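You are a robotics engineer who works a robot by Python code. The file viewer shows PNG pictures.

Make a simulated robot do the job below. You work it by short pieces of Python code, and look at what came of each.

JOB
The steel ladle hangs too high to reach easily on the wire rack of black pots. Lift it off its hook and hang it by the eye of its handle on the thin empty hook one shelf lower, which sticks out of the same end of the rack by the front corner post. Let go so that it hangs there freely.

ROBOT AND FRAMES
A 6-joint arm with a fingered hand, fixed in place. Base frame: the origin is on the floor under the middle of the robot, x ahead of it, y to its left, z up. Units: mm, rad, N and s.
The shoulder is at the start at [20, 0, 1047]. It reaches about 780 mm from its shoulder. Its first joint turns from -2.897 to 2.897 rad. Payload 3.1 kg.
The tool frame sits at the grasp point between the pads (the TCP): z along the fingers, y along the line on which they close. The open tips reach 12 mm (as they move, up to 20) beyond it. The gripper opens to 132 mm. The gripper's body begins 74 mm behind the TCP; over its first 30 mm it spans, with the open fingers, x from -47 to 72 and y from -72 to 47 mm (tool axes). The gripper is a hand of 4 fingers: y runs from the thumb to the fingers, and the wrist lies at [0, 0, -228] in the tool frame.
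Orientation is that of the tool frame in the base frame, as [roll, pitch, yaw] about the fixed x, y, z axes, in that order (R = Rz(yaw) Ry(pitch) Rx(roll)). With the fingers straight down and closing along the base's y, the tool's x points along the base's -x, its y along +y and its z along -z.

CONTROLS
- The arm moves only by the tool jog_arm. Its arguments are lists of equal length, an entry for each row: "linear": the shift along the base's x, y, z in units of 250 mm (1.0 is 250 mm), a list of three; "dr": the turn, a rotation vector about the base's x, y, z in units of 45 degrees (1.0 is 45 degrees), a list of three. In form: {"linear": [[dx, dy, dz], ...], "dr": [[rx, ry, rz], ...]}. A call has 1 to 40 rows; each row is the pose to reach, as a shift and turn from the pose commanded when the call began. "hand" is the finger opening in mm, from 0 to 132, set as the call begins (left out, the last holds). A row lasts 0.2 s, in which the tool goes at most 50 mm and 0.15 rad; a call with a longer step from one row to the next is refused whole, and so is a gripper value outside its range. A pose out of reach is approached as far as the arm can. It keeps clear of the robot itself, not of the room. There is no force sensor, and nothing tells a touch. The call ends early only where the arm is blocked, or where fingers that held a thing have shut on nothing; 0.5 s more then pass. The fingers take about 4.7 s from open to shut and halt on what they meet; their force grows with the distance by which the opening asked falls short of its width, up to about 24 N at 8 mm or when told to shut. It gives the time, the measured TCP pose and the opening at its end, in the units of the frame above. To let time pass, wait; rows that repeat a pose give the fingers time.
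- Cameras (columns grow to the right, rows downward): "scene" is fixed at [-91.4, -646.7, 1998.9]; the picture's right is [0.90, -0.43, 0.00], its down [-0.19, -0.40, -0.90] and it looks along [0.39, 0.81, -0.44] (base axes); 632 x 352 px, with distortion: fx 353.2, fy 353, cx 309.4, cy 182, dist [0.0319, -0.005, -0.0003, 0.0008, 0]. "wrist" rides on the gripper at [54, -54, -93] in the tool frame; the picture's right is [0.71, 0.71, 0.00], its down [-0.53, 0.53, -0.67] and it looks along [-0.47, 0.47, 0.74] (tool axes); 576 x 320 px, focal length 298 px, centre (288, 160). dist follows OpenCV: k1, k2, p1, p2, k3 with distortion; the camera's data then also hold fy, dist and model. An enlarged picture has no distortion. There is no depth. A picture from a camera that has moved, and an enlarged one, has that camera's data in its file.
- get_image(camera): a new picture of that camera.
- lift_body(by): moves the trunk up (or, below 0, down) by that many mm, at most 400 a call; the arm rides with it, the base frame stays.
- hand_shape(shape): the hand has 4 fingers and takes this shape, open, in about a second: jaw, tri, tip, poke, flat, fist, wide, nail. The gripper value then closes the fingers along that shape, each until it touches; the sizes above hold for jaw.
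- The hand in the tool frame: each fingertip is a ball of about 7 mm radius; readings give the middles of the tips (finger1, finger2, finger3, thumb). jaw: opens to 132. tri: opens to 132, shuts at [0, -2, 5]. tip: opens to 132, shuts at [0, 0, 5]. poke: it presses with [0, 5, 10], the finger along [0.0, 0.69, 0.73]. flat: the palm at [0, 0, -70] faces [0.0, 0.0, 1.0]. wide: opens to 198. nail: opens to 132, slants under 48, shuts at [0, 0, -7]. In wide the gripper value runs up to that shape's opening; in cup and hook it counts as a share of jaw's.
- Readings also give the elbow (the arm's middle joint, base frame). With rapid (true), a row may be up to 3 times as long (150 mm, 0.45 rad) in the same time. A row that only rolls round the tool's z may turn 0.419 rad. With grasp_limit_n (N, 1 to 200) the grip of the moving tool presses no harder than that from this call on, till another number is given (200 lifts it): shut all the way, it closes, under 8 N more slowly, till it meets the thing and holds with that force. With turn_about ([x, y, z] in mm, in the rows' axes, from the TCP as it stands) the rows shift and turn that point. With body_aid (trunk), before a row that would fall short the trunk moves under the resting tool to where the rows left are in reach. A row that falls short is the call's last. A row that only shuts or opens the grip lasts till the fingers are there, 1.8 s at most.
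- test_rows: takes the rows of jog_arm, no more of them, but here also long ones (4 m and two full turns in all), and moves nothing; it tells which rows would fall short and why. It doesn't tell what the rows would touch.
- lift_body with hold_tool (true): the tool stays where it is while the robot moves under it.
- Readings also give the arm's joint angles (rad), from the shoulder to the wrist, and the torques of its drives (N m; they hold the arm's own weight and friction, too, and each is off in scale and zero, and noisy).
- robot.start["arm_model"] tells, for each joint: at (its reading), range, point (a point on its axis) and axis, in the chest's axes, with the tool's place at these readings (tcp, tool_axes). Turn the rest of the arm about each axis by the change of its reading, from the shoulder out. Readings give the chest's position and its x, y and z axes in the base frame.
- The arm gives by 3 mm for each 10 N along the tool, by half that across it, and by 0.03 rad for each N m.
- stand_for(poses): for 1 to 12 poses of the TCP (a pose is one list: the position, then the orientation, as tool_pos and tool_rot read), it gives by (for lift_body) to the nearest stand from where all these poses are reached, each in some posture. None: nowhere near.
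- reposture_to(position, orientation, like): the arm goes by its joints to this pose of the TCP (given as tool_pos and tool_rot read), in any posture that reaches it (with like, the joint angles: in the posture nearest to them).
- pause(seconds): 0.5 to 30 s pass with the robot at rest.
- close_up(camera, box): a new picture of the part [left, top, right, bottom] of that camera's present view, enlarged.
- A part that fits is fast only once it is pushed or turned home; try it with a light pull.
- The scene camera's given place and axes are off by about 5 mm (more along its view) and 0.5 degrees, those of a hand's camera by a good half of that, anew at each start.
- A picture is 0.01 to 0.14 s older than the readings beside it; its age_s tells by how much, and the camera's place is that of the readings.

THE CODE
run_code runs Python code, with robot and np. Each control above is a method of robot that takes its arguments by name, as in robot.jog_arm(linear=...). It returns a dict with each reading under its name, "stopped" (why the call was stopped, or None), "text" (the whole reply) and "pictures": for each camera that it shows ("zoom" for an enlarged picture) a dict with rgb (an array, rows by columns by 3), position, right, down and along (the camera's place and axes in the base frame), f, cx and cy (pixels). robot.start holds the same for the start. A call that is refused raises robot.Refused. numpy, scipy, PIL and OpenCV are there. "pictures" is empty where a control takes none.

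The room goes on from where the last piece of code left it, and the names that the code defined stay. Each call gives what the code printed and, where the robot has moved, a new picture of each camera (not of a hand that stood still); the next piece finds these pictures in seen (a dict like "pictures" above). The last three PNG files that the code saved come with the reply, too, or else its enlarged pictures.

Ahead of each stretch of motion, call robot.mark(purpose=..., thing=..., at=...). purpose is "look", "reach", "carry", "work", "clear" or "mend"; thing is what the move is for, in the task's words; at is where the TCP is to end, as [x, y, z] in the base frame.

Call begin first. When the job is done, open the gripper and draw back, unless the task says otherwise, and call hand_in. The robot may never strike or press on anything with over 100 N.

Request:
begin()

```text
The code runs in /workdir/runs/start0.
t: 0.0
tool_pos: [249.8, 2.8, 1189.2]
tool_rot: [3.141, -0.001, 3.141]
finger_gap: 131.8
shape: jaw
fingertips: [[71.5, 0.1, 5.4], [0.9, 72.0, 4.2], [-72.3, -0.7, 5.6], [0.0, -73.6, 5.4]]
joint angles: [-0.009, -0.218, 0.0, 1.562, 0.0, 1.798, -1.562]
joint torques: [0.27, -2.7, -0.14, -3.57, -0.08, 0.01, 0.03]
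elbow: [-7.2, 0.5, 1324.8]
trunk travel left (down, up): [-171.0, 214.0]
chest position: [0.8, 0.8, 1047.6]
chest axes: [[1.0, 0.0, -0.0004], [0.0, 1.0, -0.0007], [0.0004, 0.0007, 1.0]]
at 0 s; pictures: scene, wrist
```

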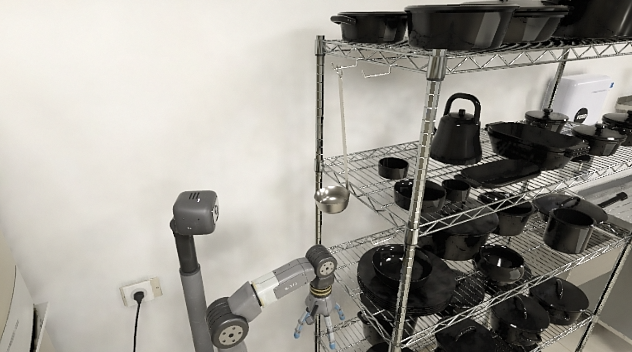

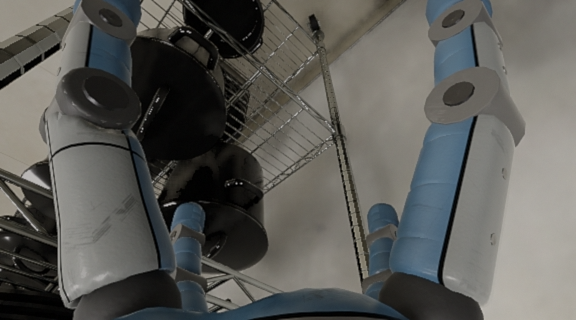

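```python
print(robot.start.keys())
for k,v in robot.start.items():
    if k not in('pictures',): print(k, v)
from PIL import Image
def save(p,name): Image.fromarray(np.asarray(p['rgb']).astype(np.uint8)).save(name)
r=robot.close_up(camera='scene',box=[280,20,460,240]); z1=r['pictures']['zoom']; print({k:v for k,v in z1.items() if k!='rgb'}, z1['rgb'].shape)
r=robot.close_up(camera='scene',box=[310,45,410,105]); z2=r['pictures']['zoom']
r=robot.close_up(camera='scene',box=[340,180,440,245]); z3=r['pictures']['zoom']
print({k:v for k,v in robot.start['pictures']['scene'].items() if k!='rgb'})
```

```text
dict_keys(['stopped', 'text', 't', 'tool_pos', 'tool_rot', 'finger_gap', 'shape', 'fingertips', 'joint angles', 'joint torques', 'elbow', 'trunk travel left (down, up)', 'chest position', 'chest axes', 'pictures', 'arm_model'])
stopped None
text t: 0.0
tool_pos: [249.8, 2.8, 1189.2]
tool_rot: [3.141, -0.001, 3.141]
finger_gap: 131.8
shape: jaw
fingertips: [[71.5, 0.1, 5.4], [0.9, 72.0, 4.2], [-72.3, -0.7, 5.6], [0.0, -73.6, 5.4]]
joint angles: [-0.009, -0.218, 0.0, 1.562, 0.0, 1.798, -1.562]
joint torques: [0.27, -2.7, -0.14, -3.57, -0.08, 0.01, 0.03]
elbow: [-7.2, 0.5, 1324.8]
trunk travel left (down, up): [-171.0, 214.0]
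chest position: [0.8, 0.8, 1047.6]
chest axes: [[1.0, 0.0, -0.0004], [0.0, 1.0, -0.0007], [0.0004, 0.0007, 1.0]]
t 0.0
tool_pos [249.8, 2.8, 1189.2]
tool_rot [3.141, -0.001, 3.141]
finger_gap 131.8
shape jaw
fingertips [[71.5, 0.1, 5.4], [0.9, 72.0, 4.2], [-72.3, -0.7, 5.6], [0.0, -73.6, 5.4]]
joint angles [-0.009, -0.218, 0.0, 1.562, 0.0, 1.798, -1.562]
joint torques [0.27, -2.7, -0.14, -3.57, -0.08, 0.01, 0.03]
elbow [-7.2, 0.5, 1324.8]
trunk travel left (down, up) [-171.0, 214.0]
chest position [0.8, 0.8, 1047.6]
chest axes [[1.0, 0.0, -0.0004], [0.0, 1.0, -0.0007], [0.0004, 0.0007, 1.0]]
arm_model {'at': [-0.00803, -0.21817, 0.0, 1.56172, 0.0, 1.79804, -1.56277], 'range': [[-2.86234, 2.86234], [-1.46608, 2.05949], [0.0, 0.0], [0.03491, 2.56563], [-2.86234, 2.86234], [-2.00713, 2.00713], [-3.00197, 3.00197]], 'point': [[19.6, -0.7, -150.4], [19.6, -0.8, 0.7], [1.7, -1.0, 81.2], [-7.2, -1.2, 276.2], [69.5, -0.6, 328.4], [248.6, 0.8, 369.9], [248.6, 0.8, 299.9]], 'axis': [[0.0004, 0.0007, -1.0], [-0.008, 1.0, 0.0007], [0.0, 0.0, 0.0], [-0.008, 1.0, 0.0007], [0.9742, 0.0076, 0.2256], [-0.008, 1.0, 0.0007], [0.0003, 0.0007, -1.0]], 'slides': [False, False, False, False, False, False, False], 'tcp': [248.7, 0.9, 142.0], 'tool_axes': [[-1.0, 0.0, -0.0003], [0.0, 1.0, 0.0007], [0.0003, 0.0007, -1.0]]}
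{'position': array([ -91.4, -646.7, 1998.9]), 'right': array([ 0.9028, -0.43  ,  0.    ]), 'down': array([-0.1882, -0.395 , -0.8992]), 'along': array([ 0.3867,  0.8118, -0.4376]), 'f': 566.4, 'cx': 219.7, 'cy': 258.0, 'age_s': 0.027} (351, 632, 3)
{'position': array([ -91.4, -646.7, 1998.9]), 'right': array([ 0.9028, -0.43  ,  0.    ]), 'down': array([-0.1882, -0.395 , -0.8992]), 'along': array([ 0.3867,  0.8118, -0.4376]), 'f': 353.2, 'cx': 309.4, 'cy': 182.0, 'fy': 353.0, 'dist': array([ 0.0319, -0.005 , -0.0003,  0.0008,  0.    ]), 'model': 'radial', 'age_s': 0.027}
at 0 s; pictures: 002_zoom.png, 003_zoom.png, 004_zoom.png
```

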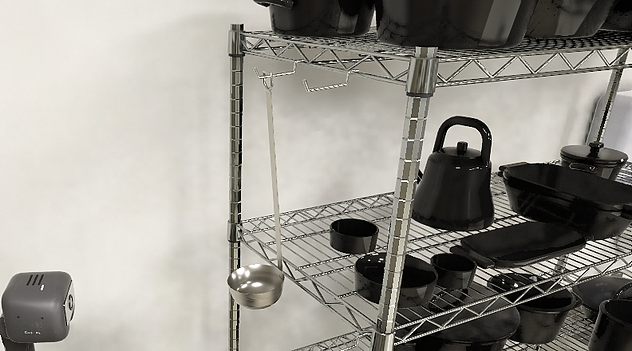

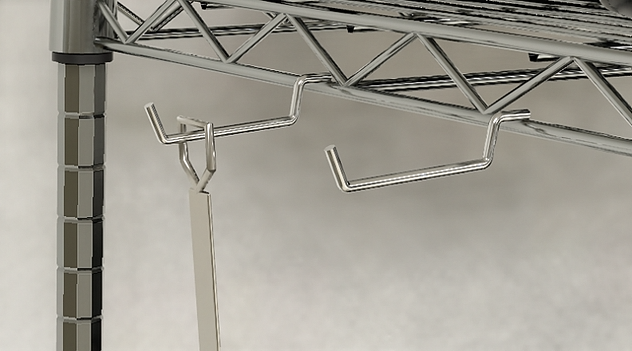

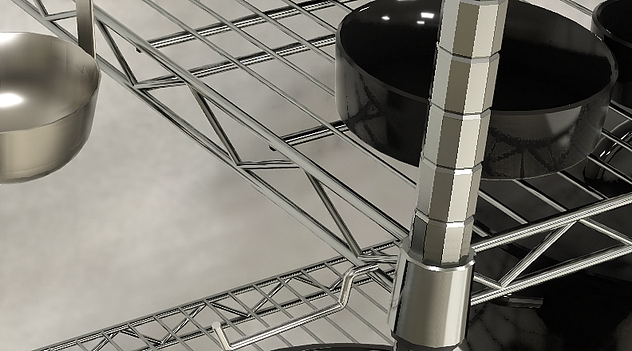

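```python
def zoom(cam,box):
    return robot.close_up(camera=cam,box=box)['pictures']['zoom']
z4=zoom('scene',[360,215,430,255])
z5=zoom('scene',[322,52,372,82])
z6=zoom('scene',[295,165,385,220])
for z in (z2,z3,z4,z5,z6): print(z['f'],z['cx'],z['cy'],z['rgb'].shape)
```

```text
2077.3 19.8 801.9 (351, 632, 3)
1908.8 -117.7 10.6 (351, 632, 3)
3098.8 -432.2 -288.3 (351, 632, 3)
4160.3 -124.9 1524.6 (351, 632, 3)
2251.2 121.4 108.5 (351, 632, 3)
at 0 s; pictures: 005_zoom.png, 006_zoom.png, 007_zoom.png
```

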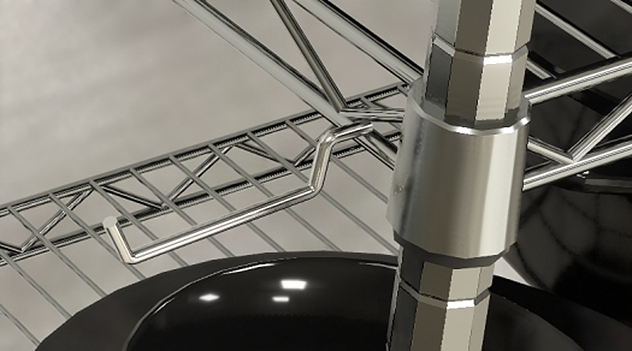

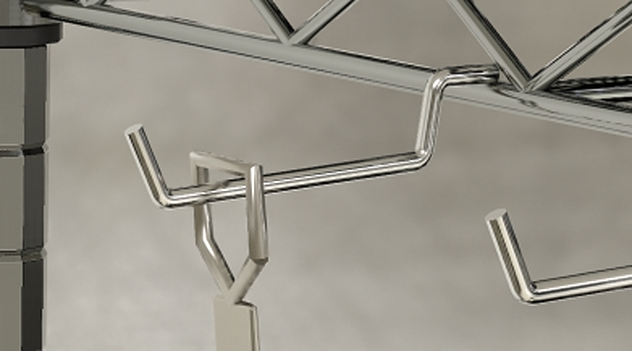

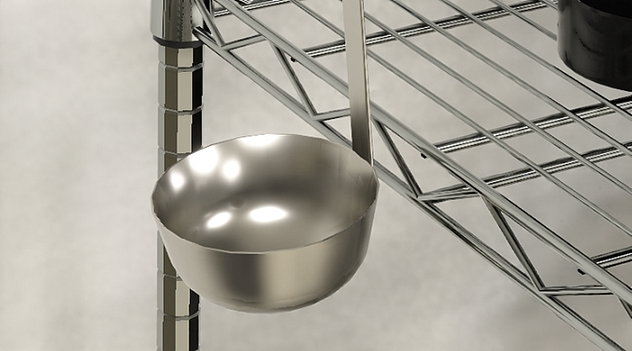

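```python
import cv2
from scipy.spatial.transform import Rotation as Rot
np.set_printoptions(precision=3,suppress=True)
def ray(p,u,v):
    if 'dist' in p and p['dist'] is not None:
        K=np.array([[p['f'],0,p['cx']],[0,p.get('fy',p['f']),p['cy']],[0,0,1]])
        x,y=cv2.undistortPoints(np.array([[[u,v]]],float),K,np.array(p['dist']))[0,0]
    else: x,y=(u-p['cx'])/p['f'],(v-p['cy'])/p['f']
    d=np.array(p['right'])*x+np.array(p['down'])*y+np.array(p['along'])
    return np.array(p['position'],float),d/np.linalg.norm(d)
def proj(p,X):
    d=np.asarray(X,float)-np.array(p['position']); c=np.stack([d@np.array(p[k]) for k in('right','down','along')],-1)
    if 'dist' in p and p['dist'] is not None:
        K=np.array([[p['f'],0,p['cx']],[0,p.get('fy',p['f']),p['cy']],[0,0,1]])
        return cv2.projectPoints(c.reshape(-1,3),np.zeros(3),np.zeros(3),K,np.array(p['dist']))[0].squeeze()
    return np.stack([p['cx']+p['f']*c[...,0]/c[...,2],p['cy']+p['f']*c[...,1]/c[...,2]],-1)
def tri(rays):
    A=np.zeros((3,3));b=np.zeros(3)
    for o,d in rays:
        M=np.eye(3)-np.outer(d,d);A+=M;b+=M@o
    X=np.linalg.solve(A,b)
    return X,[round(float(np.linalg.norm(np.cross(X-o,d))),2) for o,d in rays]
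def big(p,name,s=2):
    im=Image.fromarray(np.asarray(p['rgb']).astype(np.uint8)); im.resize((im.width*s,im.height*s),Image.LANCZOS).save(name)
S0=robot.start['pictures']['scene'];W0=robot.start['pictures']['wrist']
print({k:v for k,v in W0.items() if k!='rgb'})
big(S0,'a.png');big(W0,'b.png')
w1=zoom('wrist',[0,0,144,80]); save(w1,'c.png')
```

```text
{'position': array([ 195. ,  -50.4, 1279.6]), 'right': array([-0.709,  0.706,  0.   ]), 'down': array([0.526, 0.528, 0.667]), 'along': array([ 0.471,  0.473, -0.745]), 'f': 298.1, 'cx': 288.0, 'cy': 160.0, 'age_s': 0.04}
at 0 s; pictures: a.png, b.png, c.png
```

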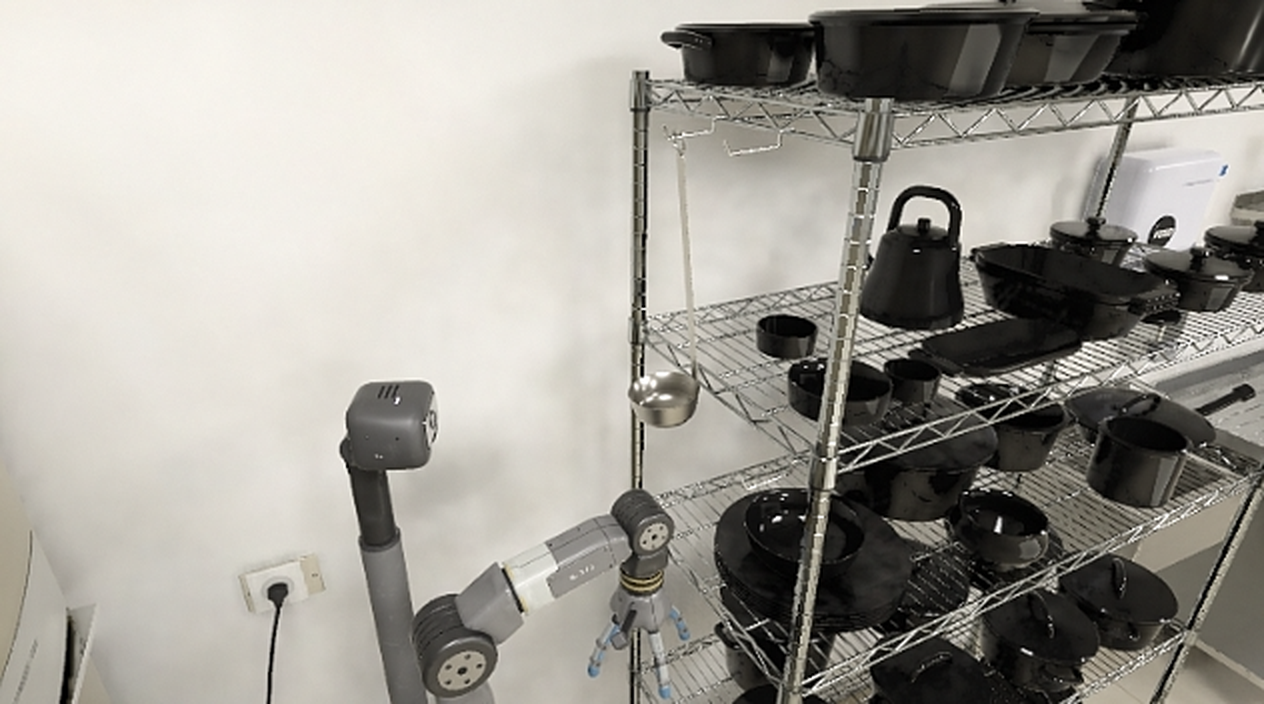

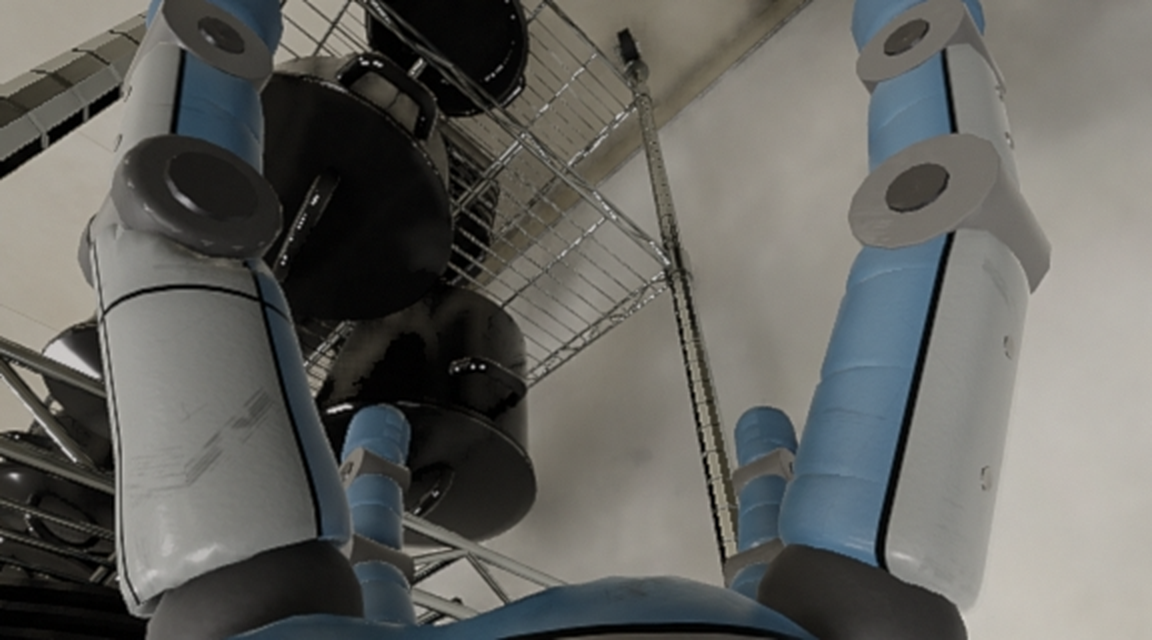

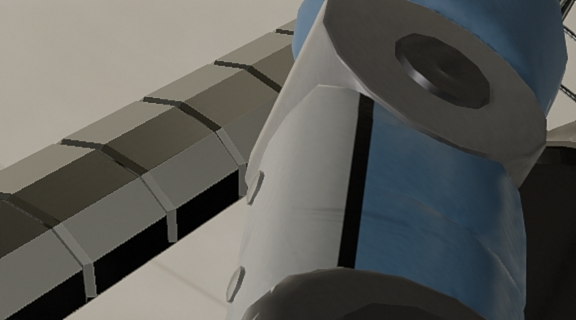

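```python
def xy_int(r1,r2):
    A=np.array([r1[1][:2],-r2[1][:2]]).T
    t=np.linalg.solve(A,r2[0][:2]-r1[0][:2]); return (r1[0]+t[0]*r1[1])[:2]
for s in [(320,60),(319,150),(318.5,230)]:
  for w in [(325,70),(340,140),(360,250)]:
    print('rear',xy_int(ray(S0,*s),ray(W0,*w)))
for s in [ray(z4,480,30),ray(z4,438,340),ray(z1,417,110)]:
  for w in [(0,262),(230,136)]:
    print('front',xy_int(s,ray(w1,*w)))
print(proj(S0,[249.8,2.8,1189.2])*2)
```

```text
rear [420.172 353.118]
rear [429.812 371.958]
rear [375.663 266.129]
rear [428.483 368.013]
rear [438.648 387.853]
rear [381.731 276.762]
rear [456.476 418.177]
rear [468.501 441.549]
rear [401.888 312.078]
front [ 412.873 -133.253]
front [ 414.295 -131.805]
front [ 414.109 -133.723]
front [ 415.542 -132.268]
front [ 412.289 -133.031]
front [ 413.705 -131.586]
[639.027 649.068]
at 0 s; pictures: none, as the robot has not moved
```

```python
def at_z(r,z): o,d=r; return o+d*(z-o[2])/d[2]
def at_xy(r,xy): o,d=r; t=((np.array(xy)-o[:2])@d[:2])/(d[:2]@d[:2]); return o+t*d
F=np.array([413.8,-132.6])
print('foot',at_z(ray(W0,313,20),0))
ft=at_xy(ray(z1,420,90),F); fl=at_xy(ray(z4,449,238),F); print(ft,fl)
print(at_z(ray(z2,82,50),ft[2]), at_z(ray(z6,177,33),fl[2]))
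z7=zoom('scene',[400,35,490,90])
z8=zoom('scene',[300,25,390,80])
z9=zoom('scene',[300,230,480,352])
```

```text
foot [393.653 293.497   0.   ]
[ 413.239 -132.05  1885.696] [ 413.718 -132.519 1511.249]
[ 395.087  304.257 1885.696] [ 405.666  328.054 1511.249]
at 0 s; pictures: 009_zoom.png, 010_zoom.png, 011_zoom.png
```

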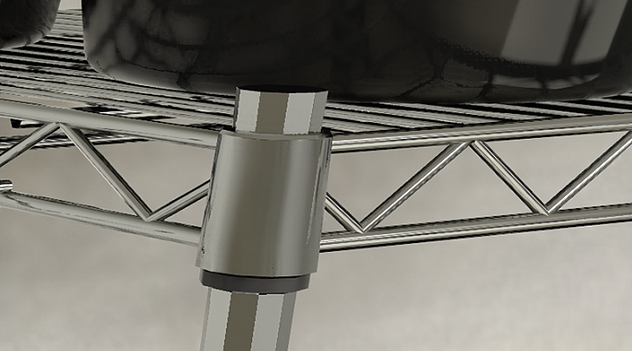

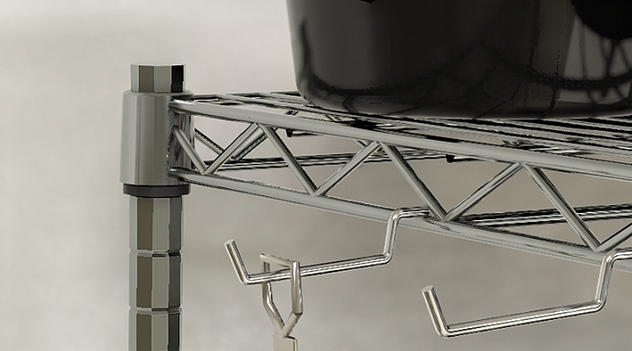

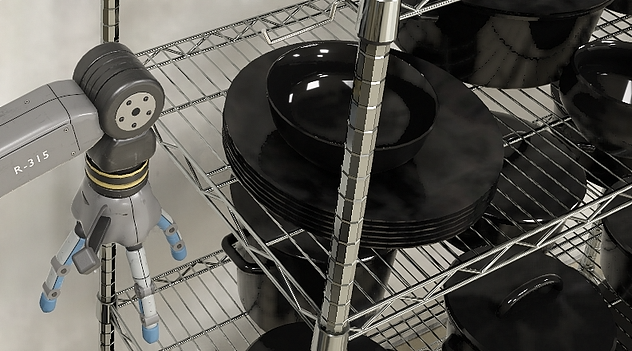

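```python
def hdir(r1,r2):
    n=np.cross(r1[1],r2[1]); d=np.cross(n,[0,0,1]); return d/np.linalg.norm(d)
# end beam, second shelf, top wire
print(hdir(ray(z3,100,15),ray(z3,400,232)), hdir(ray(z6,250,12),ray(z6,620,290)))
print('low wire',hdir(ray(z3,130,85),ray(z3,345,250)))
print('long',hdir(ray(z3,480,245),ray(z3,630,196)),hdir(ray(z1,400,329),ray(z1,630,251)))
print('hook low',hdir(ray(z4,135,256),ray(z4,312,192)))
print('hook up2',hdir(ray(z2,350,186),ray(z2,485,163)))
print('hook up1',hdir(ray(z5,172,199),ray(z5,418,159)))
# post widths
def ang(p,a,b): return np.arccos(ray(p,*a)[1]@ray(p,*b)[1])
for p,a,b in [(z7,(206,300),(295,308)),(z8,(129,220),(182,220)),(z4,(392,320),(485,336)),(z6,(158,80),(202,80))]:
    print(25.4/ang(p,a,b), ray(p,(a[0]+b[0])/2,(a[1]+b[1])/2)[0]+25.4/ang(p,a,b)*ray(p,(a[0]+b[0])/2,(a[1]+b[1])/2)[1])
# groove pitch
for p,pts in [(z2,[(82,116),(81,167),(80,219),(80,270),(79,319)]),(z3,[(472,55),(463,112),(455,168),(446,222)])]:
    sl=[ (lambda d:d[2]/np.hypot(*d[:2]))(ray(p,*q)[1]) for q in pts]; D=25.4/abs(np.mean(np.diff(sl)))+12.5; d=ray(p,*pts[1])[1]; print(np.diff(sl),D,S0['position'][:2]+D*d[:2]/np.hypot(*d[:2]))
```

```text
[-0.023  1.     0.   ] [-0.003  1.     0.   ]
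low wire [-0.018  1.     0.   ]
long [-1.    -0.027  0.   ] [-0.999 -0.038  0.   ]
hook low [-0.998 -0.06   0.   ]
hook up2 [-0.963 -0.269  0.   ]
hook up1 [-0.941 -0.337  0.   ]
737.6043147781182 [ 417.506 -127.83  1873.007]
1154.364607348716 [ 430.548  373.515 1860.014]
922.9392350389677 [ 434.752 -112.274 1460.969]
1300.6503341427986 [ 444.988  400.649 1444.788]
[-0.023 -0.024 -0.024 -0.023] 1098.9657050982707 [409.315 331.569]
[-0.036 -0.037 -0.036] 709.411587588052 [ 406.911 -141.774]
at 0 s; pictures: none, as the robot has not moved
```

```python
def at_pl(r,p0,n): o,d=r; n=np.array(n,float); return o+d*((np.array(p0)-o)@n)/(d@n)
ex=np.array([1,0.022,0]);ex/=np.linalg.norm(ex); ey=np.cross([0,0,1],ex)
P0=np.array([412,-134,0.])
b1=at_pl(ray(z5,480,75),P0,ex); print('base1',b1)
for n,q in dict(top=(440,76),knee=(422,158),bend=(168,200),tip=(133,130),eyeTop=(227,163),eyeBot=(232,300)).items(): print(n,at_pl(ray(z5,*q),b1,ey))
print('handle bottom',at_pl(ray(z6,362,160),b1,ey),'bowl c',at_pl(ray(z6,265,193),b1,ey),'bowl l',at_pl(ray(z6,153,205),b1,ey))
e=at_pl(ray(z5,227,163),b1,ey)
for q in [(197,157),(256,168),(203,240),(260,258),(232,298),(214,298),(252,307)]: print('eye',at_pl(ray(z5,*q),e,ex)-e)
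b2=at_pl(ray(z2,515,117),P0,ex); print('base2',b2)
for n,q in dict(top=(497,118),knee=(486,163),bend=(346,187),tip=(330,148)).items(): print(n,at_pl(ray(z2,*q),b2,ey))
b3=at_pl(ray(z4,358,130),P0,ex); print('base3',b3)
for n,q in dict(top=(328,139),knee=(315,190),bend=(131,258),tip=(110,221)).items(): print(n,at_pl(ray(z4,*q),b3,ey))
print('shelf3',at_xy(ray(z9,332,325),F))
print('head', at_pl(ray(S0,197,210),[0,0,0],[0,1,0]), at_pl(ray(S0,219,210),[0,0,0],[0,1,0]),at_pl(ray(S0,197,192),[0,0,0],[0,1,0]))
```

```text
base1 [ 406.627  110.24  1892.827]
top [ 396.817  110.024 1893.155]
knee [ 393.527  109.951 1877.305]
bend [ 333.33   108.627 1872.939]
tip [ 324.831  108.44  1886.83 ]
eyeTop [ 346.803  108.924 1879.209]
eyeBot [ 349.148  108.975 1852.275]
handle bottom [ 387.297  109.814 1540.906] bowl c [ 337.802  108.725 1536.196] bowl l [ 282.733  107.514 1543.651]
eye [-0.258 11.743 -0.273]
eye [  0.244 -11.09    0.41 ]
eye [ -0.183   8.307 -16.094]
eye [  0.306 -13.91  -16.502]
eye [  0.084  -3.799 -25.79 ]
eye [ -0.071   3.21  -26.841]
eye [  0.255 -11.601 -26.383]
base2 [ 409.35   -13.545 1892.464]
top [ 401.167  -13.725 1892.616]
knee [ 398.111  -13.792 1877.096]
bend [ 337.007  -15.136 1873.182]
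tip [ 329.144  -15.309 1886.988]
base3 [ 411.152  -95.45  1523.986]
top [ 400.769  -95.679 1524.171]
knee [ 398.434  -95.73  1508.171]
bend [ 337.033  -97.081 1505.474]
tip [ 328.86   -97.261 1520.022]
shelf3 [ 413.843 -132.642 1177.609]
head [ -31.294    0.    1640.124] [  11.075   -0.    1629.346] [ -26.004    0.    1679.371]
at 0 s; pictures: none, as the robot has not moved
```

```python
AM=robot.start['arm_model']; q0=np.array(AM['at']); PT=np.array(AM['point']); AX=np.array(AM['axis']); RG=np.array(AM['range'])
def fk(q,chest):
    R=np.eye(3);t=np.zeros(3);pts=[]
    for i in range(7):
        pts.append(R@PT[i]+t+chest)
        Ri=Rot.from_rotvec(AX[i]*(q[i]-q0[i])).as_matrix()
        t=t+R@(PT[i]-Ri@PT[i]);R=R@Ri
    return R@np.array(AM['tcp'])+t+chest,R@np.array(AM['tool_axes']).T,np.array(pts)
from scipy.optimize import least_squares
def ik(p,R,chest,qi):
    idx=[0,1,3,4,5,6]
    def f(x):
        q=np.zeros(7);q[idx]=x;a,b,_=fk(q,chest)
        return np.r_[a-p,200*Rot.from_matrix(b@R.T).as_rotvec()]
    s=least_squares(f,np.clip(qi[idx],RG[idx,0]+1e-4,RG[idx,1]-1e-4),bounds=(RG[idx,0],RG[idx,1]));q=np.zeros(7);q[idx]=s.x
    return q,np.linalg.norm(s.fun)
def Rt(p,yaw=0,roll=0):
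    p=np.radians(p);y=np.radians(yaw)
    z=np.array([np.cos(p)*np.cos(y),np.cos(p)*np.sin(y),np.sin(p)]);l=np.array([-np.sin(y),np.cos(y),0]);u=np.cross(z,l)
    return np.array([(l-u)/2**.5,(l+u)/2**.5,z]).T@Rot.from_euler('z',roll,degrees=True).as_matrix()
def rpy(R): return Rot.from_matrix(R).as_euler('xyz')
def Rof(r): return Rot.from_euler('xyz',r['tool_rot']).as_matrix()
C0=np.array(robot.start['chest position'])
for P,pp,dz in [((359,109,1770),12,214),((300,109,1790),12,214),((300,0,1790),12,214),((300,-97,1420),12,-100),((359,-97,1400),12,-100),((300,-10,1400),-15,0)]:
    q,e=ik(np.array(P,float),Rt(pp),C0+[0,0,dz],q0); print(P,q,round(e,1),fk(q,C0+[0,0,dz])[2][3])
    print('   ',robot.stand_for(poses=[list(map(float,list(P)+list(rpy(Rt(pp)))))])['text'])
z10=zoom('scene',[130,180,400,352])
z11=zoom('scene',[280,280,370,352])
```

```text
(359, 109, 1770) [-0.756 -0.265  0.     1.207 -1.213  0.799  0.1  ] 0.0 [  -8.488  -27.268 1536.234]
    by: 200.0
(300, 109, 1790) [-1.091 -0.311  0.     1.135 -1.394  1.078  0.044] 0.0 [  -3.878  -46.457 1534.087]
    by: 200.0
(300, 0, 1790) [-0.007 -0.493  0.     1.233 -0.012  0.622 -0.778] 0.0 [ -80.201   -0.889 1520.171]
    by: 200.0
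(300, -97, 1420) [ 1.039 -0.502  0.     1.535  1.481  1.009 -1.85 ] 0.0 [ -31.896   88.385 1205.331]
    by: None
(359, -97, 1400) [ 0.695 -0.425  0.     1.579  1.39   0.691 -1.953] 0.0 [ -43.232   52.763 1212.464]
    by: -100.0
(300, -10, 1400) [ 0.16  -0.683  0.     1.673  0.205  0.856 -0.963] 0.0 [-125.094   23.323 1282.62 ]
    by: 0.0
at 0 s; pictures: scene, wrist, 018_zoom.png, 019_zoom.png
```

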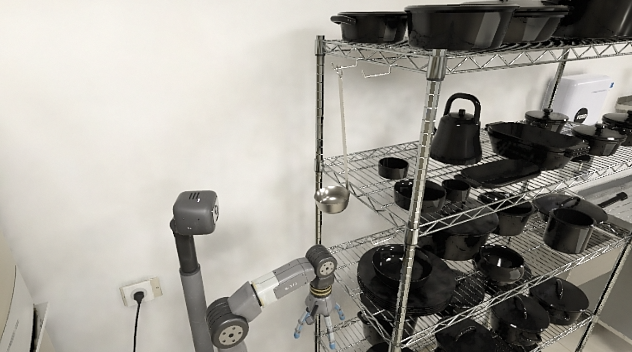

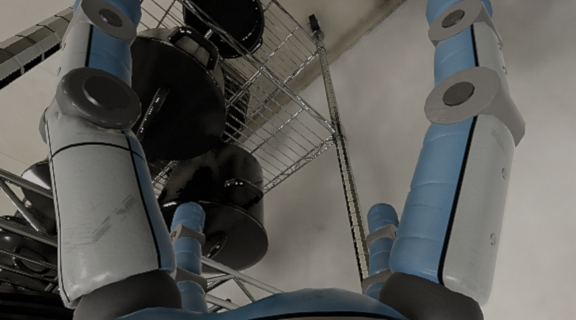

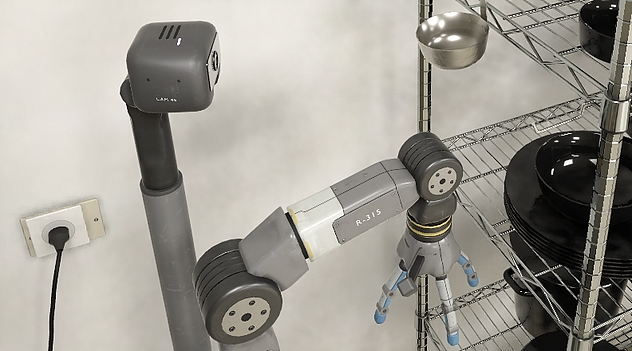

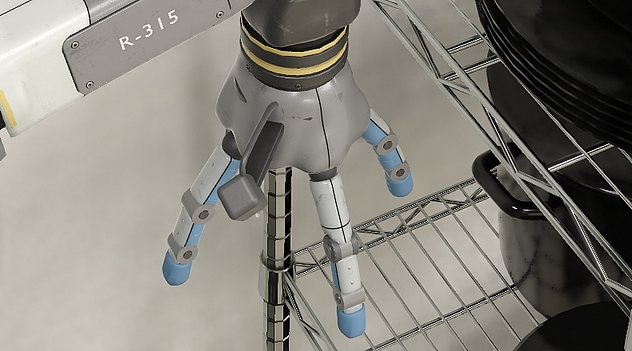

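```python
from scipy.spatial.transform import Slerp
from scipy.interpolate import PchipInterpolator, CubicSpline
cmdP=np.array(robot.start['tool_pos'],float); cmdR=Rof(robot.start)
def rows(poses):
    return dict(linear=[((np.array(p)-cmdP)/250).tolist() for p,R in poses],dr=[(Rot.from_matrix(R@cmdR.T).as_rotvec()/(np.pi/4)).tolist() for p,R in poses])
def ease(n): s=np.arange(1,n+1)/n; return 0.25*s+0.75*(3*s**2-2*s**3)
def swing(P1,R1,n):
    sl=Slerp([0,1],Rot.from_matrix([cmdR,R1])); out=[]
    for s in ease(n):
        s=min(s,1.0); out.append((cmdP+(np.array(P1)-cmdP)*s,sl(s).as_matrix()))
    return out
M=np.array([295,-15,1550.]);RM=Rt(14)
path=swing(M,RM,22)
q=q0.copy()
for p,R in path:
    q,e=ik(p,R,C0,q); pts=fk(q,C0)[2]; print(p.round(0),q,round(e,1),pts[3].round(0),pts[5].round(0))
print(robot.test_rows(**rows(path))['text'])
for name,seq in dict(top=[(305,109,1556),(360,109,1556),(300,109,1578),(300,0,1578),(300,-30,1578)],low=[(300,-30,1585),(315,-97,1585),(365,-97,1570),(300,-97,1565)]).items():
    print(name,robot.test_rows(**rows(path+[(np.array(p,float),RM) for p in seq]))['text'])
```

```text
[ 251.    3. 1195.] [-0.001 -0.228  0.     1.55   0.011  1.794 -1.558] 0.0 [  -9.   -0. 1324.] [ 245.   -0. 1423.]
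[ 252.    2. 1204.] [ 0.019 -0.246  0.     1.533  0.029  1.787 -1.559] 0.0 [ -14.    0. 1323.] [ 236.   -4. 1431.]
[ 253.    2. 1215.] [ 0.046 -0.267  0.     1.51   0.055  1.778 -1.561] 0.0 [ -20.    2. 1322.] [ 225.  -10. 1441.]
[ 255.    1. 1229.] [ 0.08  -0.292  0.     1.484  0.089  1.764 -1.564] 0.0 [ -26.    4. 1321.] [ 212.  -16. 1452.]
[ 257.    0. 1245.] [ 0.124 -0.318  0.     1.455  0.131  1.746 -1.568] 0.0 [ -33.    6. 1320.] [ 196.  -22. 1464.]
[ 259.   -1. 1263.] [ 0.176 -0.344  0.     1.426  0.184  1.724 -1.573] 0.0 [ -40.   11. 1318.] [ 180.  -29. 1475.]
[ 262.   -2. 1283.] [ 0.239 -0.371  0.     1.399  0.248  1.696 -1.58 ] 0.0 [ -46.   16. 1317.] [ 162.  -35. 1485.]
[ 264.   -3. 1303.] [ 0.312 -0.397  0.     1.376  0.325  1.663 -1.589] 0.0 [ -51.   23. 1315.] [ 144.  -40. 1493.]
[ 267.   -4. 1325.] [ 0.395 -0.423  0.     1.359  0.414  1.627 -1.601] 0.0 [ -56.   31. 1313.] [ 127.  -45. 1500.]
[ 270.   -5. 1347.] [ 0.486 -0.448  0.     1.349  0.515  1.586 -1.614] 0.0 [ -58.   41. 1310.] [ 111.  -48. 1505.]
[ 272.   -6. 1370.] [ 0.578 -0.473  0.     1.347  0.623  1.543 -1.626] 0.0 [ -59.   52. 1308.] [  96.  -50. 1507.]
[ 275.   -7. 1392.] [ 0.664 -0.496  0.     1.353  0.731  1.494 -1.634] 0.0 [ -59.   62. 1306.] [  84.  -50. 1508.]
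[ 278.   -8. 1414.] [ 0.735 -0.519  0.     1.365  0.831  1.437 -1.636] 0.0 [ -59.   72. 1304.] [  74.  -49. 1508.]
[ 281.   -9. 1436.] [ 0.779 -0.541  0.     1.382  0.913  1.366 -1.628] 0.0 [ -60.   79. 1301.] [  67.  -47. 1506.]
[ 283.  -10. 1457.] [ 0.788 -0.562  0.     1.4    0.967  1.277 -1.611] 0.0 [ -63.   83. 1299.] [  63.  -43. 1504.]
[ 286.  -11. 1476.] [ 0.759 -0.58   0.     1.419  0.986  1.167 -1.583] 0.0 [ -69.   84. 1297.] [  61.  -39. 1502.]
[ 288.  -12. 1494.] [ 0.691 -0.594  0.     1.435  0.966  1.039 -1.544] 0.0 [ -77.   80. 1295.] [  61.  -34. 1500.]
[ 290.  -13. 1510.] [ 0.597 -0.603  0.     1.448  0.91   0.902 -1.491] 0.0 [ -86.   72. 1294.] [  63.  -29. 1498.]
[ 292.  -14. 1524.] [ 0.491 -0.607  0.     1.457  0.824  0.77  -1.423] 0.0 [ -94.   61. 1293.] [  66.  -25. 1497.]
[ 293.  -14. 1535.] [ 0.393 -0.608  0.     1.463  0.721  0.657 -1.345] 0.0 [ -99.   49. 1293.] [  69.  -21. 1496.]
[ 294.  -15. 1544.] [ 0.316 -0.605  0.     1.465  0.62   0.572 -1.265] 0.0 [-102.   40. 1293.] [  72.  -17. 1495.]
[ 295.  -15. 1550.] [ 0.266 -0.603  0.     1.466  0.541  0.518 -1.201] 0.0 [-103.   33. 1294.] [  74.  -15. 1495.]
would fall short: row 12, 13, 14, 15, 16, 17, 18, 19, 20, 21, 22 (row 12: the arm would meet the robot's body; short by 13.0 mm and 0.07 rad; another posture of the arm reaches the last pose; with body_aid the robot looks for a place from which the rows are in reach)
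fingertips at the last pose, as now bent (base frame): [[312.0, 35.0, 1501.0], [287.0, 35.0, 1600.0], [287.0, -67.0, 1600.0], [312.0, -68.0, 1501.0]]
top would fall short: row 12, 13, 14, 15, 16, 17, 18, 19, 20, 21, 22, 23 (row 12: the arm would meet the robot's body; short by 13.0 mm and 0.07 rad; another posture of the arm reaches the last pose; with body_aid the robot looks for a place from which the rows are in reach)
fingertips at the last pose, as now bent (base frame): [[317.0, 20.0, 1529.0], [292.0, 20.0, 1628.0], [292.0, -82.0, 1628.0], [317.0, -83.0, 1529.0]]
low would fall short: row 12, 13, 14, 15, 16, 17, 18, 19, 20, 21, 22, 23, 24, 25, 26 (row 12: the arm would meet the robot's body; short by 13.0 mm and 0.07 rad; another posture of the arm reaches the last pose; with body_aid the robot looks for a place from which the rows are in reach)
fingertips at the last pose, as now bent (base frame): [[317.0, -47.0, 1516.0], [292.0, -47.0, 1615.0], [292.0, -149.0, 1615.0], [317.0, -150.0, 1516.0]]
at 0 s; pictures: scene, wrist
```

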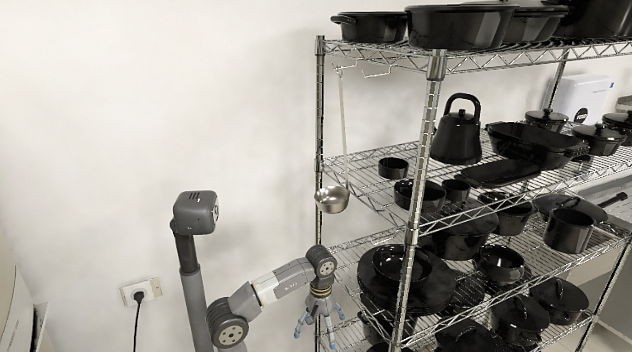

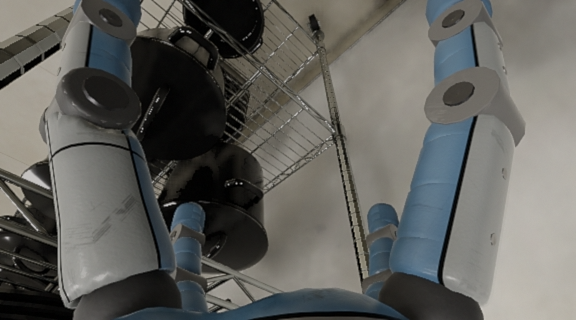

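```python
for r0 in(45,-45): print(r0,Rot.from_matrix(Rt(-90,0,r0)@cmdR.T).magnitude())
r0=45 if Rot.from_matrix(Rt(-90,0,45)@cmdR.T).magnitude()<0.1 else -45
def swing(P1,p1,n,yaw=0):
    return [(cmdP+(np.array(P1)-cmdP)*s,Rt(-90+(p1+90)*s,yaw*s,r0*(1-s))) for s in ease(n)]
M=np.array([295,-8,1550.])
path=swing(M,14,22)
def tst(poses): return robot.test_rows(**rows(poses))['text'].split('\n')[0]
print(tst(path))
for pp in (8,14,20):
  for zg in (1770,1790):
    RM=Rt(pp)
    top=[(305,109,zg-214),(360,109,zg-214),(300,109,zg+22-214),(300,0,zg+22-214),(300,-30,zg+22-214)]
    zl=zg-368+171
    low=[(300,-30,zl+22),(305,-97,zl+22),(320,-97,zl+22),(365,-97,zl),(320,-97,zl-5),(300,-97,zl-5),(280,-97,zl-5)]
    for name,seq in dict(top=top,low=low).items():
        print(pp,zg,name,tst(path+[(np.array(p,float),RM) for p in seq]))
    for p in low:
        q,e=ik(np.array(p,float),RM,C0,q0); pts=fk(q,C0)[2]; print('     ',p,q,round(e,1),pts[3].round(0),pts[5].round(0))
```

```text
45 1.5702037148881407
-45 0.00130492441330788
every row is in reach
8 1770 top every row is in reach
8 1770 low every row is in reach
      (300, -30, 1595) [ 0.499 -0.335  0.     0.915  0.63   0.936 -1.119] 0.0 [ -31.   28. 1319.] [  74.  -30. 1563.]
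      (305, -97, 1595) [ 1.021 -0.186  0.     0.812  1.19   1.142 -1.367] 0.0 [  11.   15. 1325.] [  79.  -97. 1563.]
      (320, -97, 1595) [ 0.916 -0.158  0.     0.787  1.093  1.085 -1.342] 0.0 [  14.    8. 1325.] [  94.  -97. 1563.]
      (365, -97, 1573) [ 0.681 -0.165  0.     0.941  0.944  0.879 -1.396] 0.0 [  11.    7. 1325.] [ 139.  -97. 1541.]
      (320, -97, 1568) [ 0.916 -0.287  0.     1.072  1.175  1.019 -1.505] 0.0 [  -7.   36. 1321.] [  94.  -97. 1536.]
      (300, -97, 1568) [ 1.06  -0.32   0.     1.094  1.29   1.117 -1.532] 0.0 [  -6.   47. 1320.] [  74.  -97. 1536.]
      (280, -97, 1568) [ 1.231 -0.344  0.     1.11   1.42   1.236 -1.551] 0.0 [  -0.   57. 1318.] [  54.  -97. 1536.]
8 1790 top every row is in reach
8 1790 low every row is in reach
      (300, -30, 1615) [ 0.499 -0.203  0.     0.641  0.577  1.054 -1.022] 0.0 [   1.   11. 1324.] [  74.  -30. 1583.]
      (305, -97, 1615) [ 1.021 -0.005  0.     0.43   1.115  1.224 -1.169] 0.0 [  37.  -28. 1323.] [  79.  -97. 1583.]
      (320, -97, 1615) [ 0.916  0.058  0.     0.333  1.     1.204 -1.116] 0.0 [  50.  -39. 1321.] [  94.  -97. 1583.]
      (365, -97, 1593) [ 0.681 -0.054  0.     0.694  0.863  0.963 -1.262] 0.0 [  35.  -12. 1324.] [ 139.  -97. 1561.]
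      (320, -97, 1588) [ 0.916 -0.198  0.     0.873  1.116  1.064 -1.389] 0.0 [   7.   16. 1324.] [  94.  -97. 1556.]
      (300, -97, 1588) [ 1.06  -0.232  0.     0.901  1.243  1.149 -1.42 ] 0.0 [   5.   26. 1323.] [  74.  -97. 1556.]
      (280, -97, 1588) [ 1.231 -0.257  0.     0.92   1.385  1.253 -1.443] 0.0 [   8.   35. 1323.] [  54.  -97. 1556.]
14 1770 top every row is in reach
14 1770 low every row is in reach
      (300, -30, 1595) [ 0.467 -0.429  0.     1.133  0.714  0.73  -1.238] 0.0 [ -55.   37. 1312.] [  79.  -30. 1540.]
      (305, -97, 1595) [ 0.988 -0.291  0.     1.053  1.306  0.996 -1.543] 0.0 [  -5.   39. 1321.] [  84.  -97. 1540.]
      (320, -97, 1595) [ 0.887 -0.264  0.     1.033  1.223  0.928 -1.525] 0.0 [  -5.   30. 1322.] [  99.  -97. 1540.]
      (365, -97, 1573) [ 0.663 -0.243  0.     1.14   1.121  0.725 -1.598] 0.0 [  -6.   20. 1323.] [ 144.  -97. 1518.]
      (320, -97, 1568) [ 0.887 -0.359  0.     1.252  1.316  0.891 -1.676] 0.0 [ -21.   50. 1317.] [  99.  -97. 1513.]
      (300, -97, 1568) [ 1.025 -0.393  0.     1.274  1.41   0.998 -1.688] 0.0 [ -18.   63. 1315.] [  79.  -97. 1513.]
      (280, -97, 1568) [ 1.19  -0.419  0.     1.289  1.518  1.125 -1.691] 0.0 [ -10.   75. 1313.] [  59.  -97. 1513.]
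14 1790 top every row is in reach
14 1790 low every row is in reach
      (300, -30, 1615) [ 0.466 -0.342  0.     0.947  0.649  0.807 -1.148] 0.0 [ -34.   27. 1318.] [  79.  -30. 1560.]
      (305, -97, 1615) [ 0.987 -0.198  0.     0.847  1.238  1.029 -1.416] 0.0 [   9.   17. 1324.] [  84.  -97. 1560.]
      (320, -97, 1615) [ 0.887 -0.169  0.     0.822  1.146  0.971 -1.393] 0.0 [  12.   10. 1325.] [  99.  -97. 1560.]
      (365, -97, 1593) [ 0.663 -0.168  0.     0.964  1.025  0.774 -1.467] 0.0 [  10.    8. 1325.] [ 144.  -97. 1538.]
      (320, -97, 1588) [ 0.887 -0.291  0.     1.095  1.248  0.916 -1.567] 0.0 [  -9.   36. 1321.] [  99.  -97. 1533.]
      (300, -97, 1588) [ 1.025 -0.326  0.     1.119  1.355  1.014 -1.586] 0.0 [  -9.   48. 1319.] [  79.  -97. 1533.]
      (280, -97, 1588) [ 1.19  -0.352  0.     1.136  1.477  1.131 -1.596] 0.0 [  -3.   58. 1318.] [  59.  -97. 1533.]
20 1770 top every row is in reach
20 1770 low would fall short: row 29 (row 29: the arm would meet the robot's body; short by 6.0 mm and 0.0 rad; another posture of the arm reaches the last pose; with body_aid the robot looks for a place from which the rows are in reach)
      (300, -30, 1595) [ 0.423 -0.493  0.     1.302  0.843  0.544 -1.399] 0.0 [ -71.   41. 1306.] [  86.  -30. 1517.]
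      (305, -97, 1595) [ 0.939 -0.36   0.     1.231  1.445  0.871 -1.725] 0.0 [ -18.   53. 1317.] [  91.  -97. 1517.]
      (320, -97, 1595) [ 0.845 -0.332  0.     1.212  1.383  0.798 -1.723] 0.0 [ -18.   43. 1319.] [ 106.  -97. 1517.]
      (365, -97, 1573) [ 0.637 -0.293  0.     1.294  1.36   0.609 -1.854] 0.0 [ -18.   28. 1321.] [ 151.  -97. 1495.]
      (320, -97, 1568) [ 0.845 -0.409  0.     1.399  1.491  0.783 -1.876] 0.0 [ -32.   59. 1314.] [ 106.  -97. 1490.]
      (300, -97, 1568) [ 0.974 -0.446  0.     1.421  1.554  0.891 -1.863] 0.0 [ -29.   73. 1311.] [  86.  -97. 1490.]
      (280, -97, 1568) [ 1.129 -0.475  0.     1.437  1.63   1.019 -1.844] 0.0 [ -21.   86. 1308.] [  66.  -97. 1490.]
20 1790 top every row is in reach
20 1790 low every row is in reach
      (300, -30, 1615) [ 0.423 -0.424  0.     1.149  0.75   0.602 -1.289] 0.0 [ -55.   34. 1313.] [  86.  -30. 1537.]
      (305, -97, 1615) [ 0.939 -0.29   0.     1.069  1.37   0.885 -1.608] 0.0 [  -7.   37. 1321.] [  91.  -97. 1537.]
      (320, -97, 1615) [ 0.845 -0.262  0.     1.048  1.296  0.819 -1.597] 0.0 [  -5.   29. 1322.] [ 106.  -97. 1537.]
      (365, -97, 1593) [ 0.637 -0.234  0.     1.148  1.241  0.632 -1.708] 0.0 [  -5.   18. 1323.] [ 151.  -97. 1515.]
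      (320, -97, 1588) [ 0.845 -0.354  0.     1.264  1.412  0.793 -1.764] 0.0 [ -22.   47. 1318.] [ 106.  -97. 1510.]
      (300, -97, 1588) [ 0.974 -0.39   0.     1.287  1.49   0.895 -1.763] 0.0 [ -21.   61. 1315.] [  86.  -97. 1510.]
      (280, -97, 1588) [ 1.129 -0.419  0.     1.304  1.583  1.016 -1.753] 0.0 [ -14.   73. 1313.] [  66.  -97. 1510.]
at 0 s; pictures: scene, wrist
```

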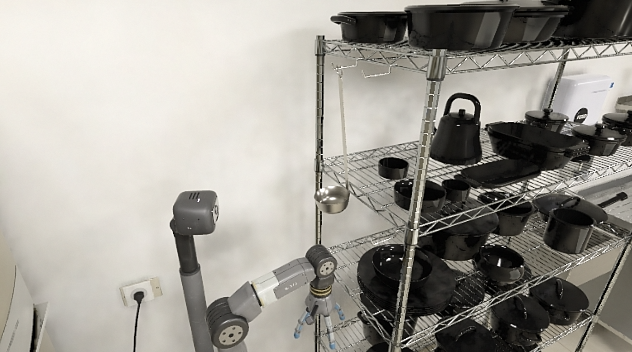

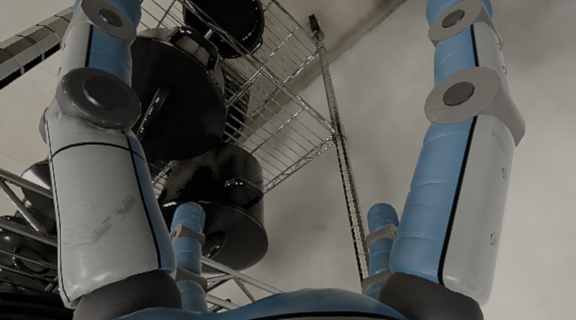

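```python
last=None
def go(poses,**kw):
    global cmdP,cmdR,last
    last=robot.jog_arm(**rows(poses),**kw)
    cmdP=np.array(poses[-1][0],float);cmdR=poses[-1][1]
    print(last['text']); print('stopped',last['stopped'],'err',np.array(last['tool_pos'])-cmdP,np.degrees(Rot.from_matrix(Rof(last)@cmdR.T).as_rotvec()))
    return last
M=np.array([288,-3,1500.])
path=swing(M,10,20)
t=tst(path);print(t)
if t.startswith('every'):
    robot.mark(purpose='reach',thing='steel ladle',at=M.tolist())
    go(path,hand=70)
```

```text
every row is in reach
t: 5.2
tool_pos: [288.6, -3.0, 1498.3]
tool_rot: [1.326, 0.772, 1.397]
finger_gap: 69.5
shape: jaw
fingertips: [[41.0, 0.4, 5.2], [-0.4, 40.9, 4.9], [-41.1, -0.1, 5.5], [0.0, -42.5, 6.2]]
joint angles: [0.098, -0.723, 0.0, 1.672, 0.22, 0.454, -0.967]
joint torques: [0.52, 2.19, -0.16, -3.72, 0.03, -0.75, 0.01]
elbow: [-135.0, 15.5, 1275.9]
joints allow a turn about the tool's z of: [4.014, -2.094]
trunk travel left (down, up): [-171.0, 214.0]
chest position: [0.7, 1.4, 1046.8]
chest axes: [[1.0, 0.0, 0.0001], [0.0, 1.0, -0.0008], [-0.0001, 0.0008, 1.0]]
stopped None err [ 0.6  0.  -1.7] [-0.098 -0.    -0.09 ]
at 5 s; pictures: scene, wrist
```

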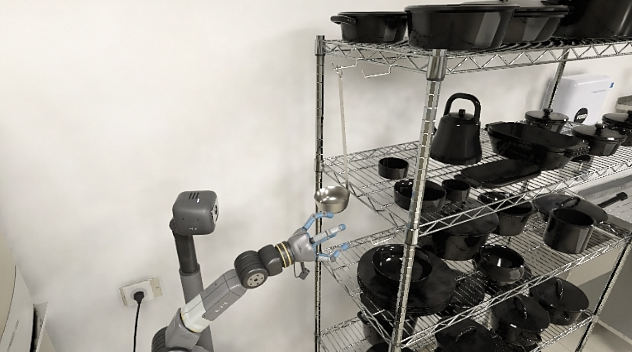

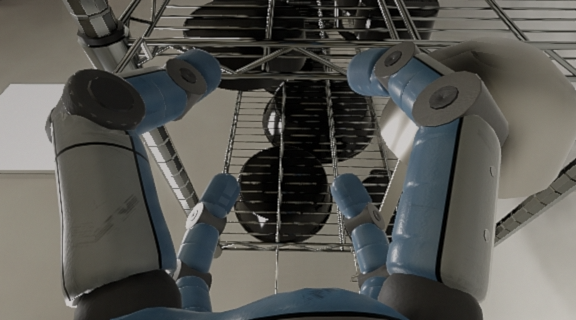

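```python
W1=seen['wrist'];S1=seen['scene']
big(W1,'a.png')
w2=zoom('wrist',[0,0,216,120]); save(w2,'b.png')
z12=zoom('scene',[270,195,400,285]); save(z12,'c.png')
print(proj(W1,np.array([[411,-95.5,1524],[400.8,-95.7,1524],[398.4,-95.7,1508],[337,-97,1505.5],[329,-97,1520],[347,109,1879],[387,110,1541],[338,109,1536],[338,57,1536]])))
```

```text
[[160.955  39.236]
 [156.842  47.064]
 [147.402  26.694]
 [108.755  82.486]
 [115.91  113.745]
 [361.449 279.359]
 [446.55   79.856]
 [475.009 123.491]
 [388.831 123.375]]
at 5 s; pictures: a.png, b.png, c.png
```

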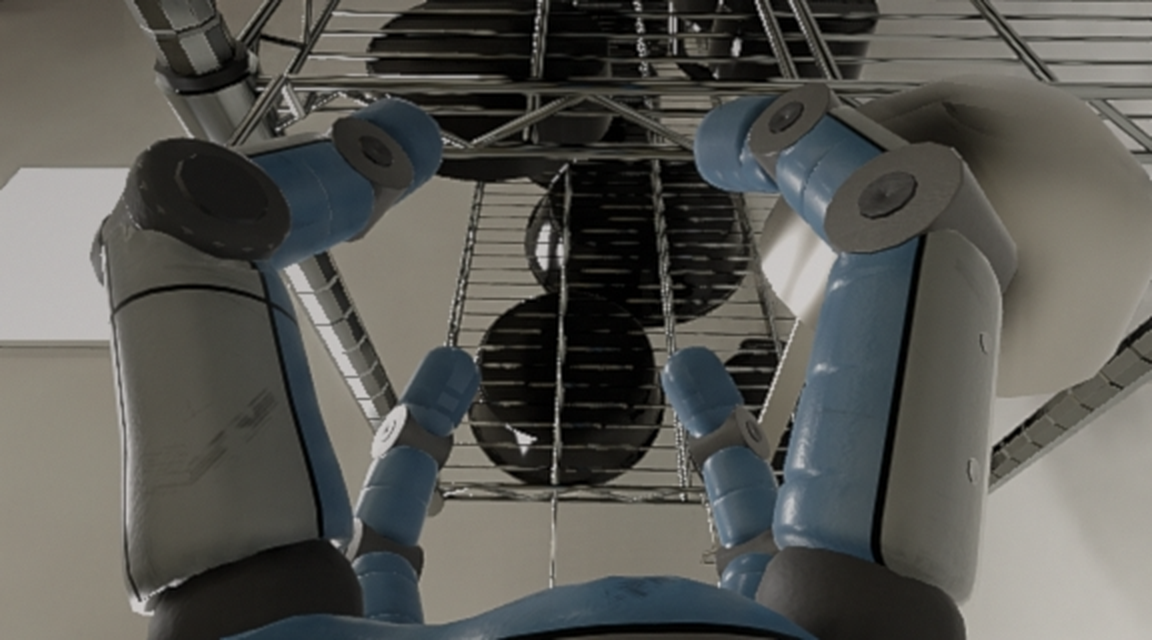

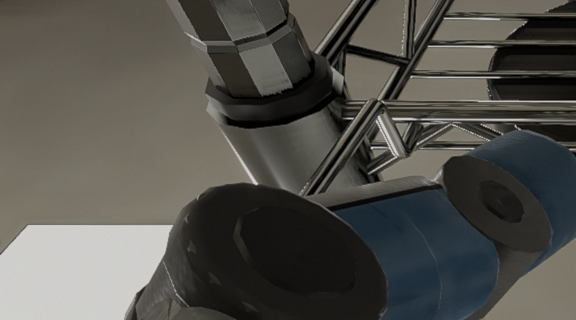

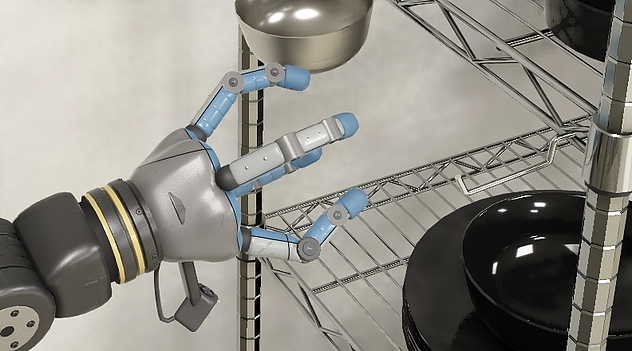

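```python
print('knee',tri([ray(w2,377,106),ray(z4,315,190)]))
print('top',tri([ray(w2,397,151),ray(z4,328,139)]))
print('bowl c',tri([ray(W1,478,125),ray(z6,265,193)]))
print('bowl edge',at_z(ray(W1,381,130),1538))
def tips(r): return np.array(r['tool_pos'])+np.array(r['fingertips'])@Rof(r).T
r1=last
print(tips(r1)); print(proj(z12,tips(r1))); print(proj(W1,tips(r1))*2)
z13=zoom('scene',[305,205,375,265]); print(proj(z13,tips(r1)))
def overlay(p,pts,name,s=2,rad=None):
    im=cv2.resize(np.asarray(p['rgb']).astype(np.uint8),None,fx=s,fy=s,interpolation=cv2.INTER_CUBIC)
    for X in np.atleast_2d(pts):
        u=(proj(p,X)+0.5)*s-0.5; d=(np.array(X)-p['position'])@p['along']
        cv2.circle(im,(int(round(u[0])),int(round(u[1]))),2,(255,0,0),-1)
        if rad: cv2.circle(im,(int(round(u[0])),int(round(u[1]))),int(rad*p['f']/d*s),(255,0,0),1)
    Image.fromarray(im).save(name)
overlay(z13,tips(r1),'a.png',rad=7);overlay(W1,tips(r1),'b.png',rad=7)
```

```text
knee (array([ 393.349, -100.955, 1513.704]), [0.66, 0.66])
top (array([ 395.955, -101.316, 1528.624]), [0.31, 0.31])
bowl c (array([ 337.548,  109.938, 1535.966]), [0.85, 0.85])
bowl edge [ 334.397   52.061 1538.   ]
[[ 298.752   26.212 1470.881]
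 [ 288.399   25.689 1527.862]
 [ 288.936  -32.083 1527.856]
 [ 299.877  -33.118 1469.833]]
[[309.798 150.804]
 [298.833  81.946]
 [344.426 126.076]
 [356.427 199.536]]
[[748.252 140.608]
 [699.21  369.788]
 [458.076 367.631]
 [408.567 131.07 ]]
[[277.336 167.543]
 [260.92   64.449]
 [329.182 130.521]
 [347.15  240.505]]
at 5 s; pictures: a.png, b.png
```

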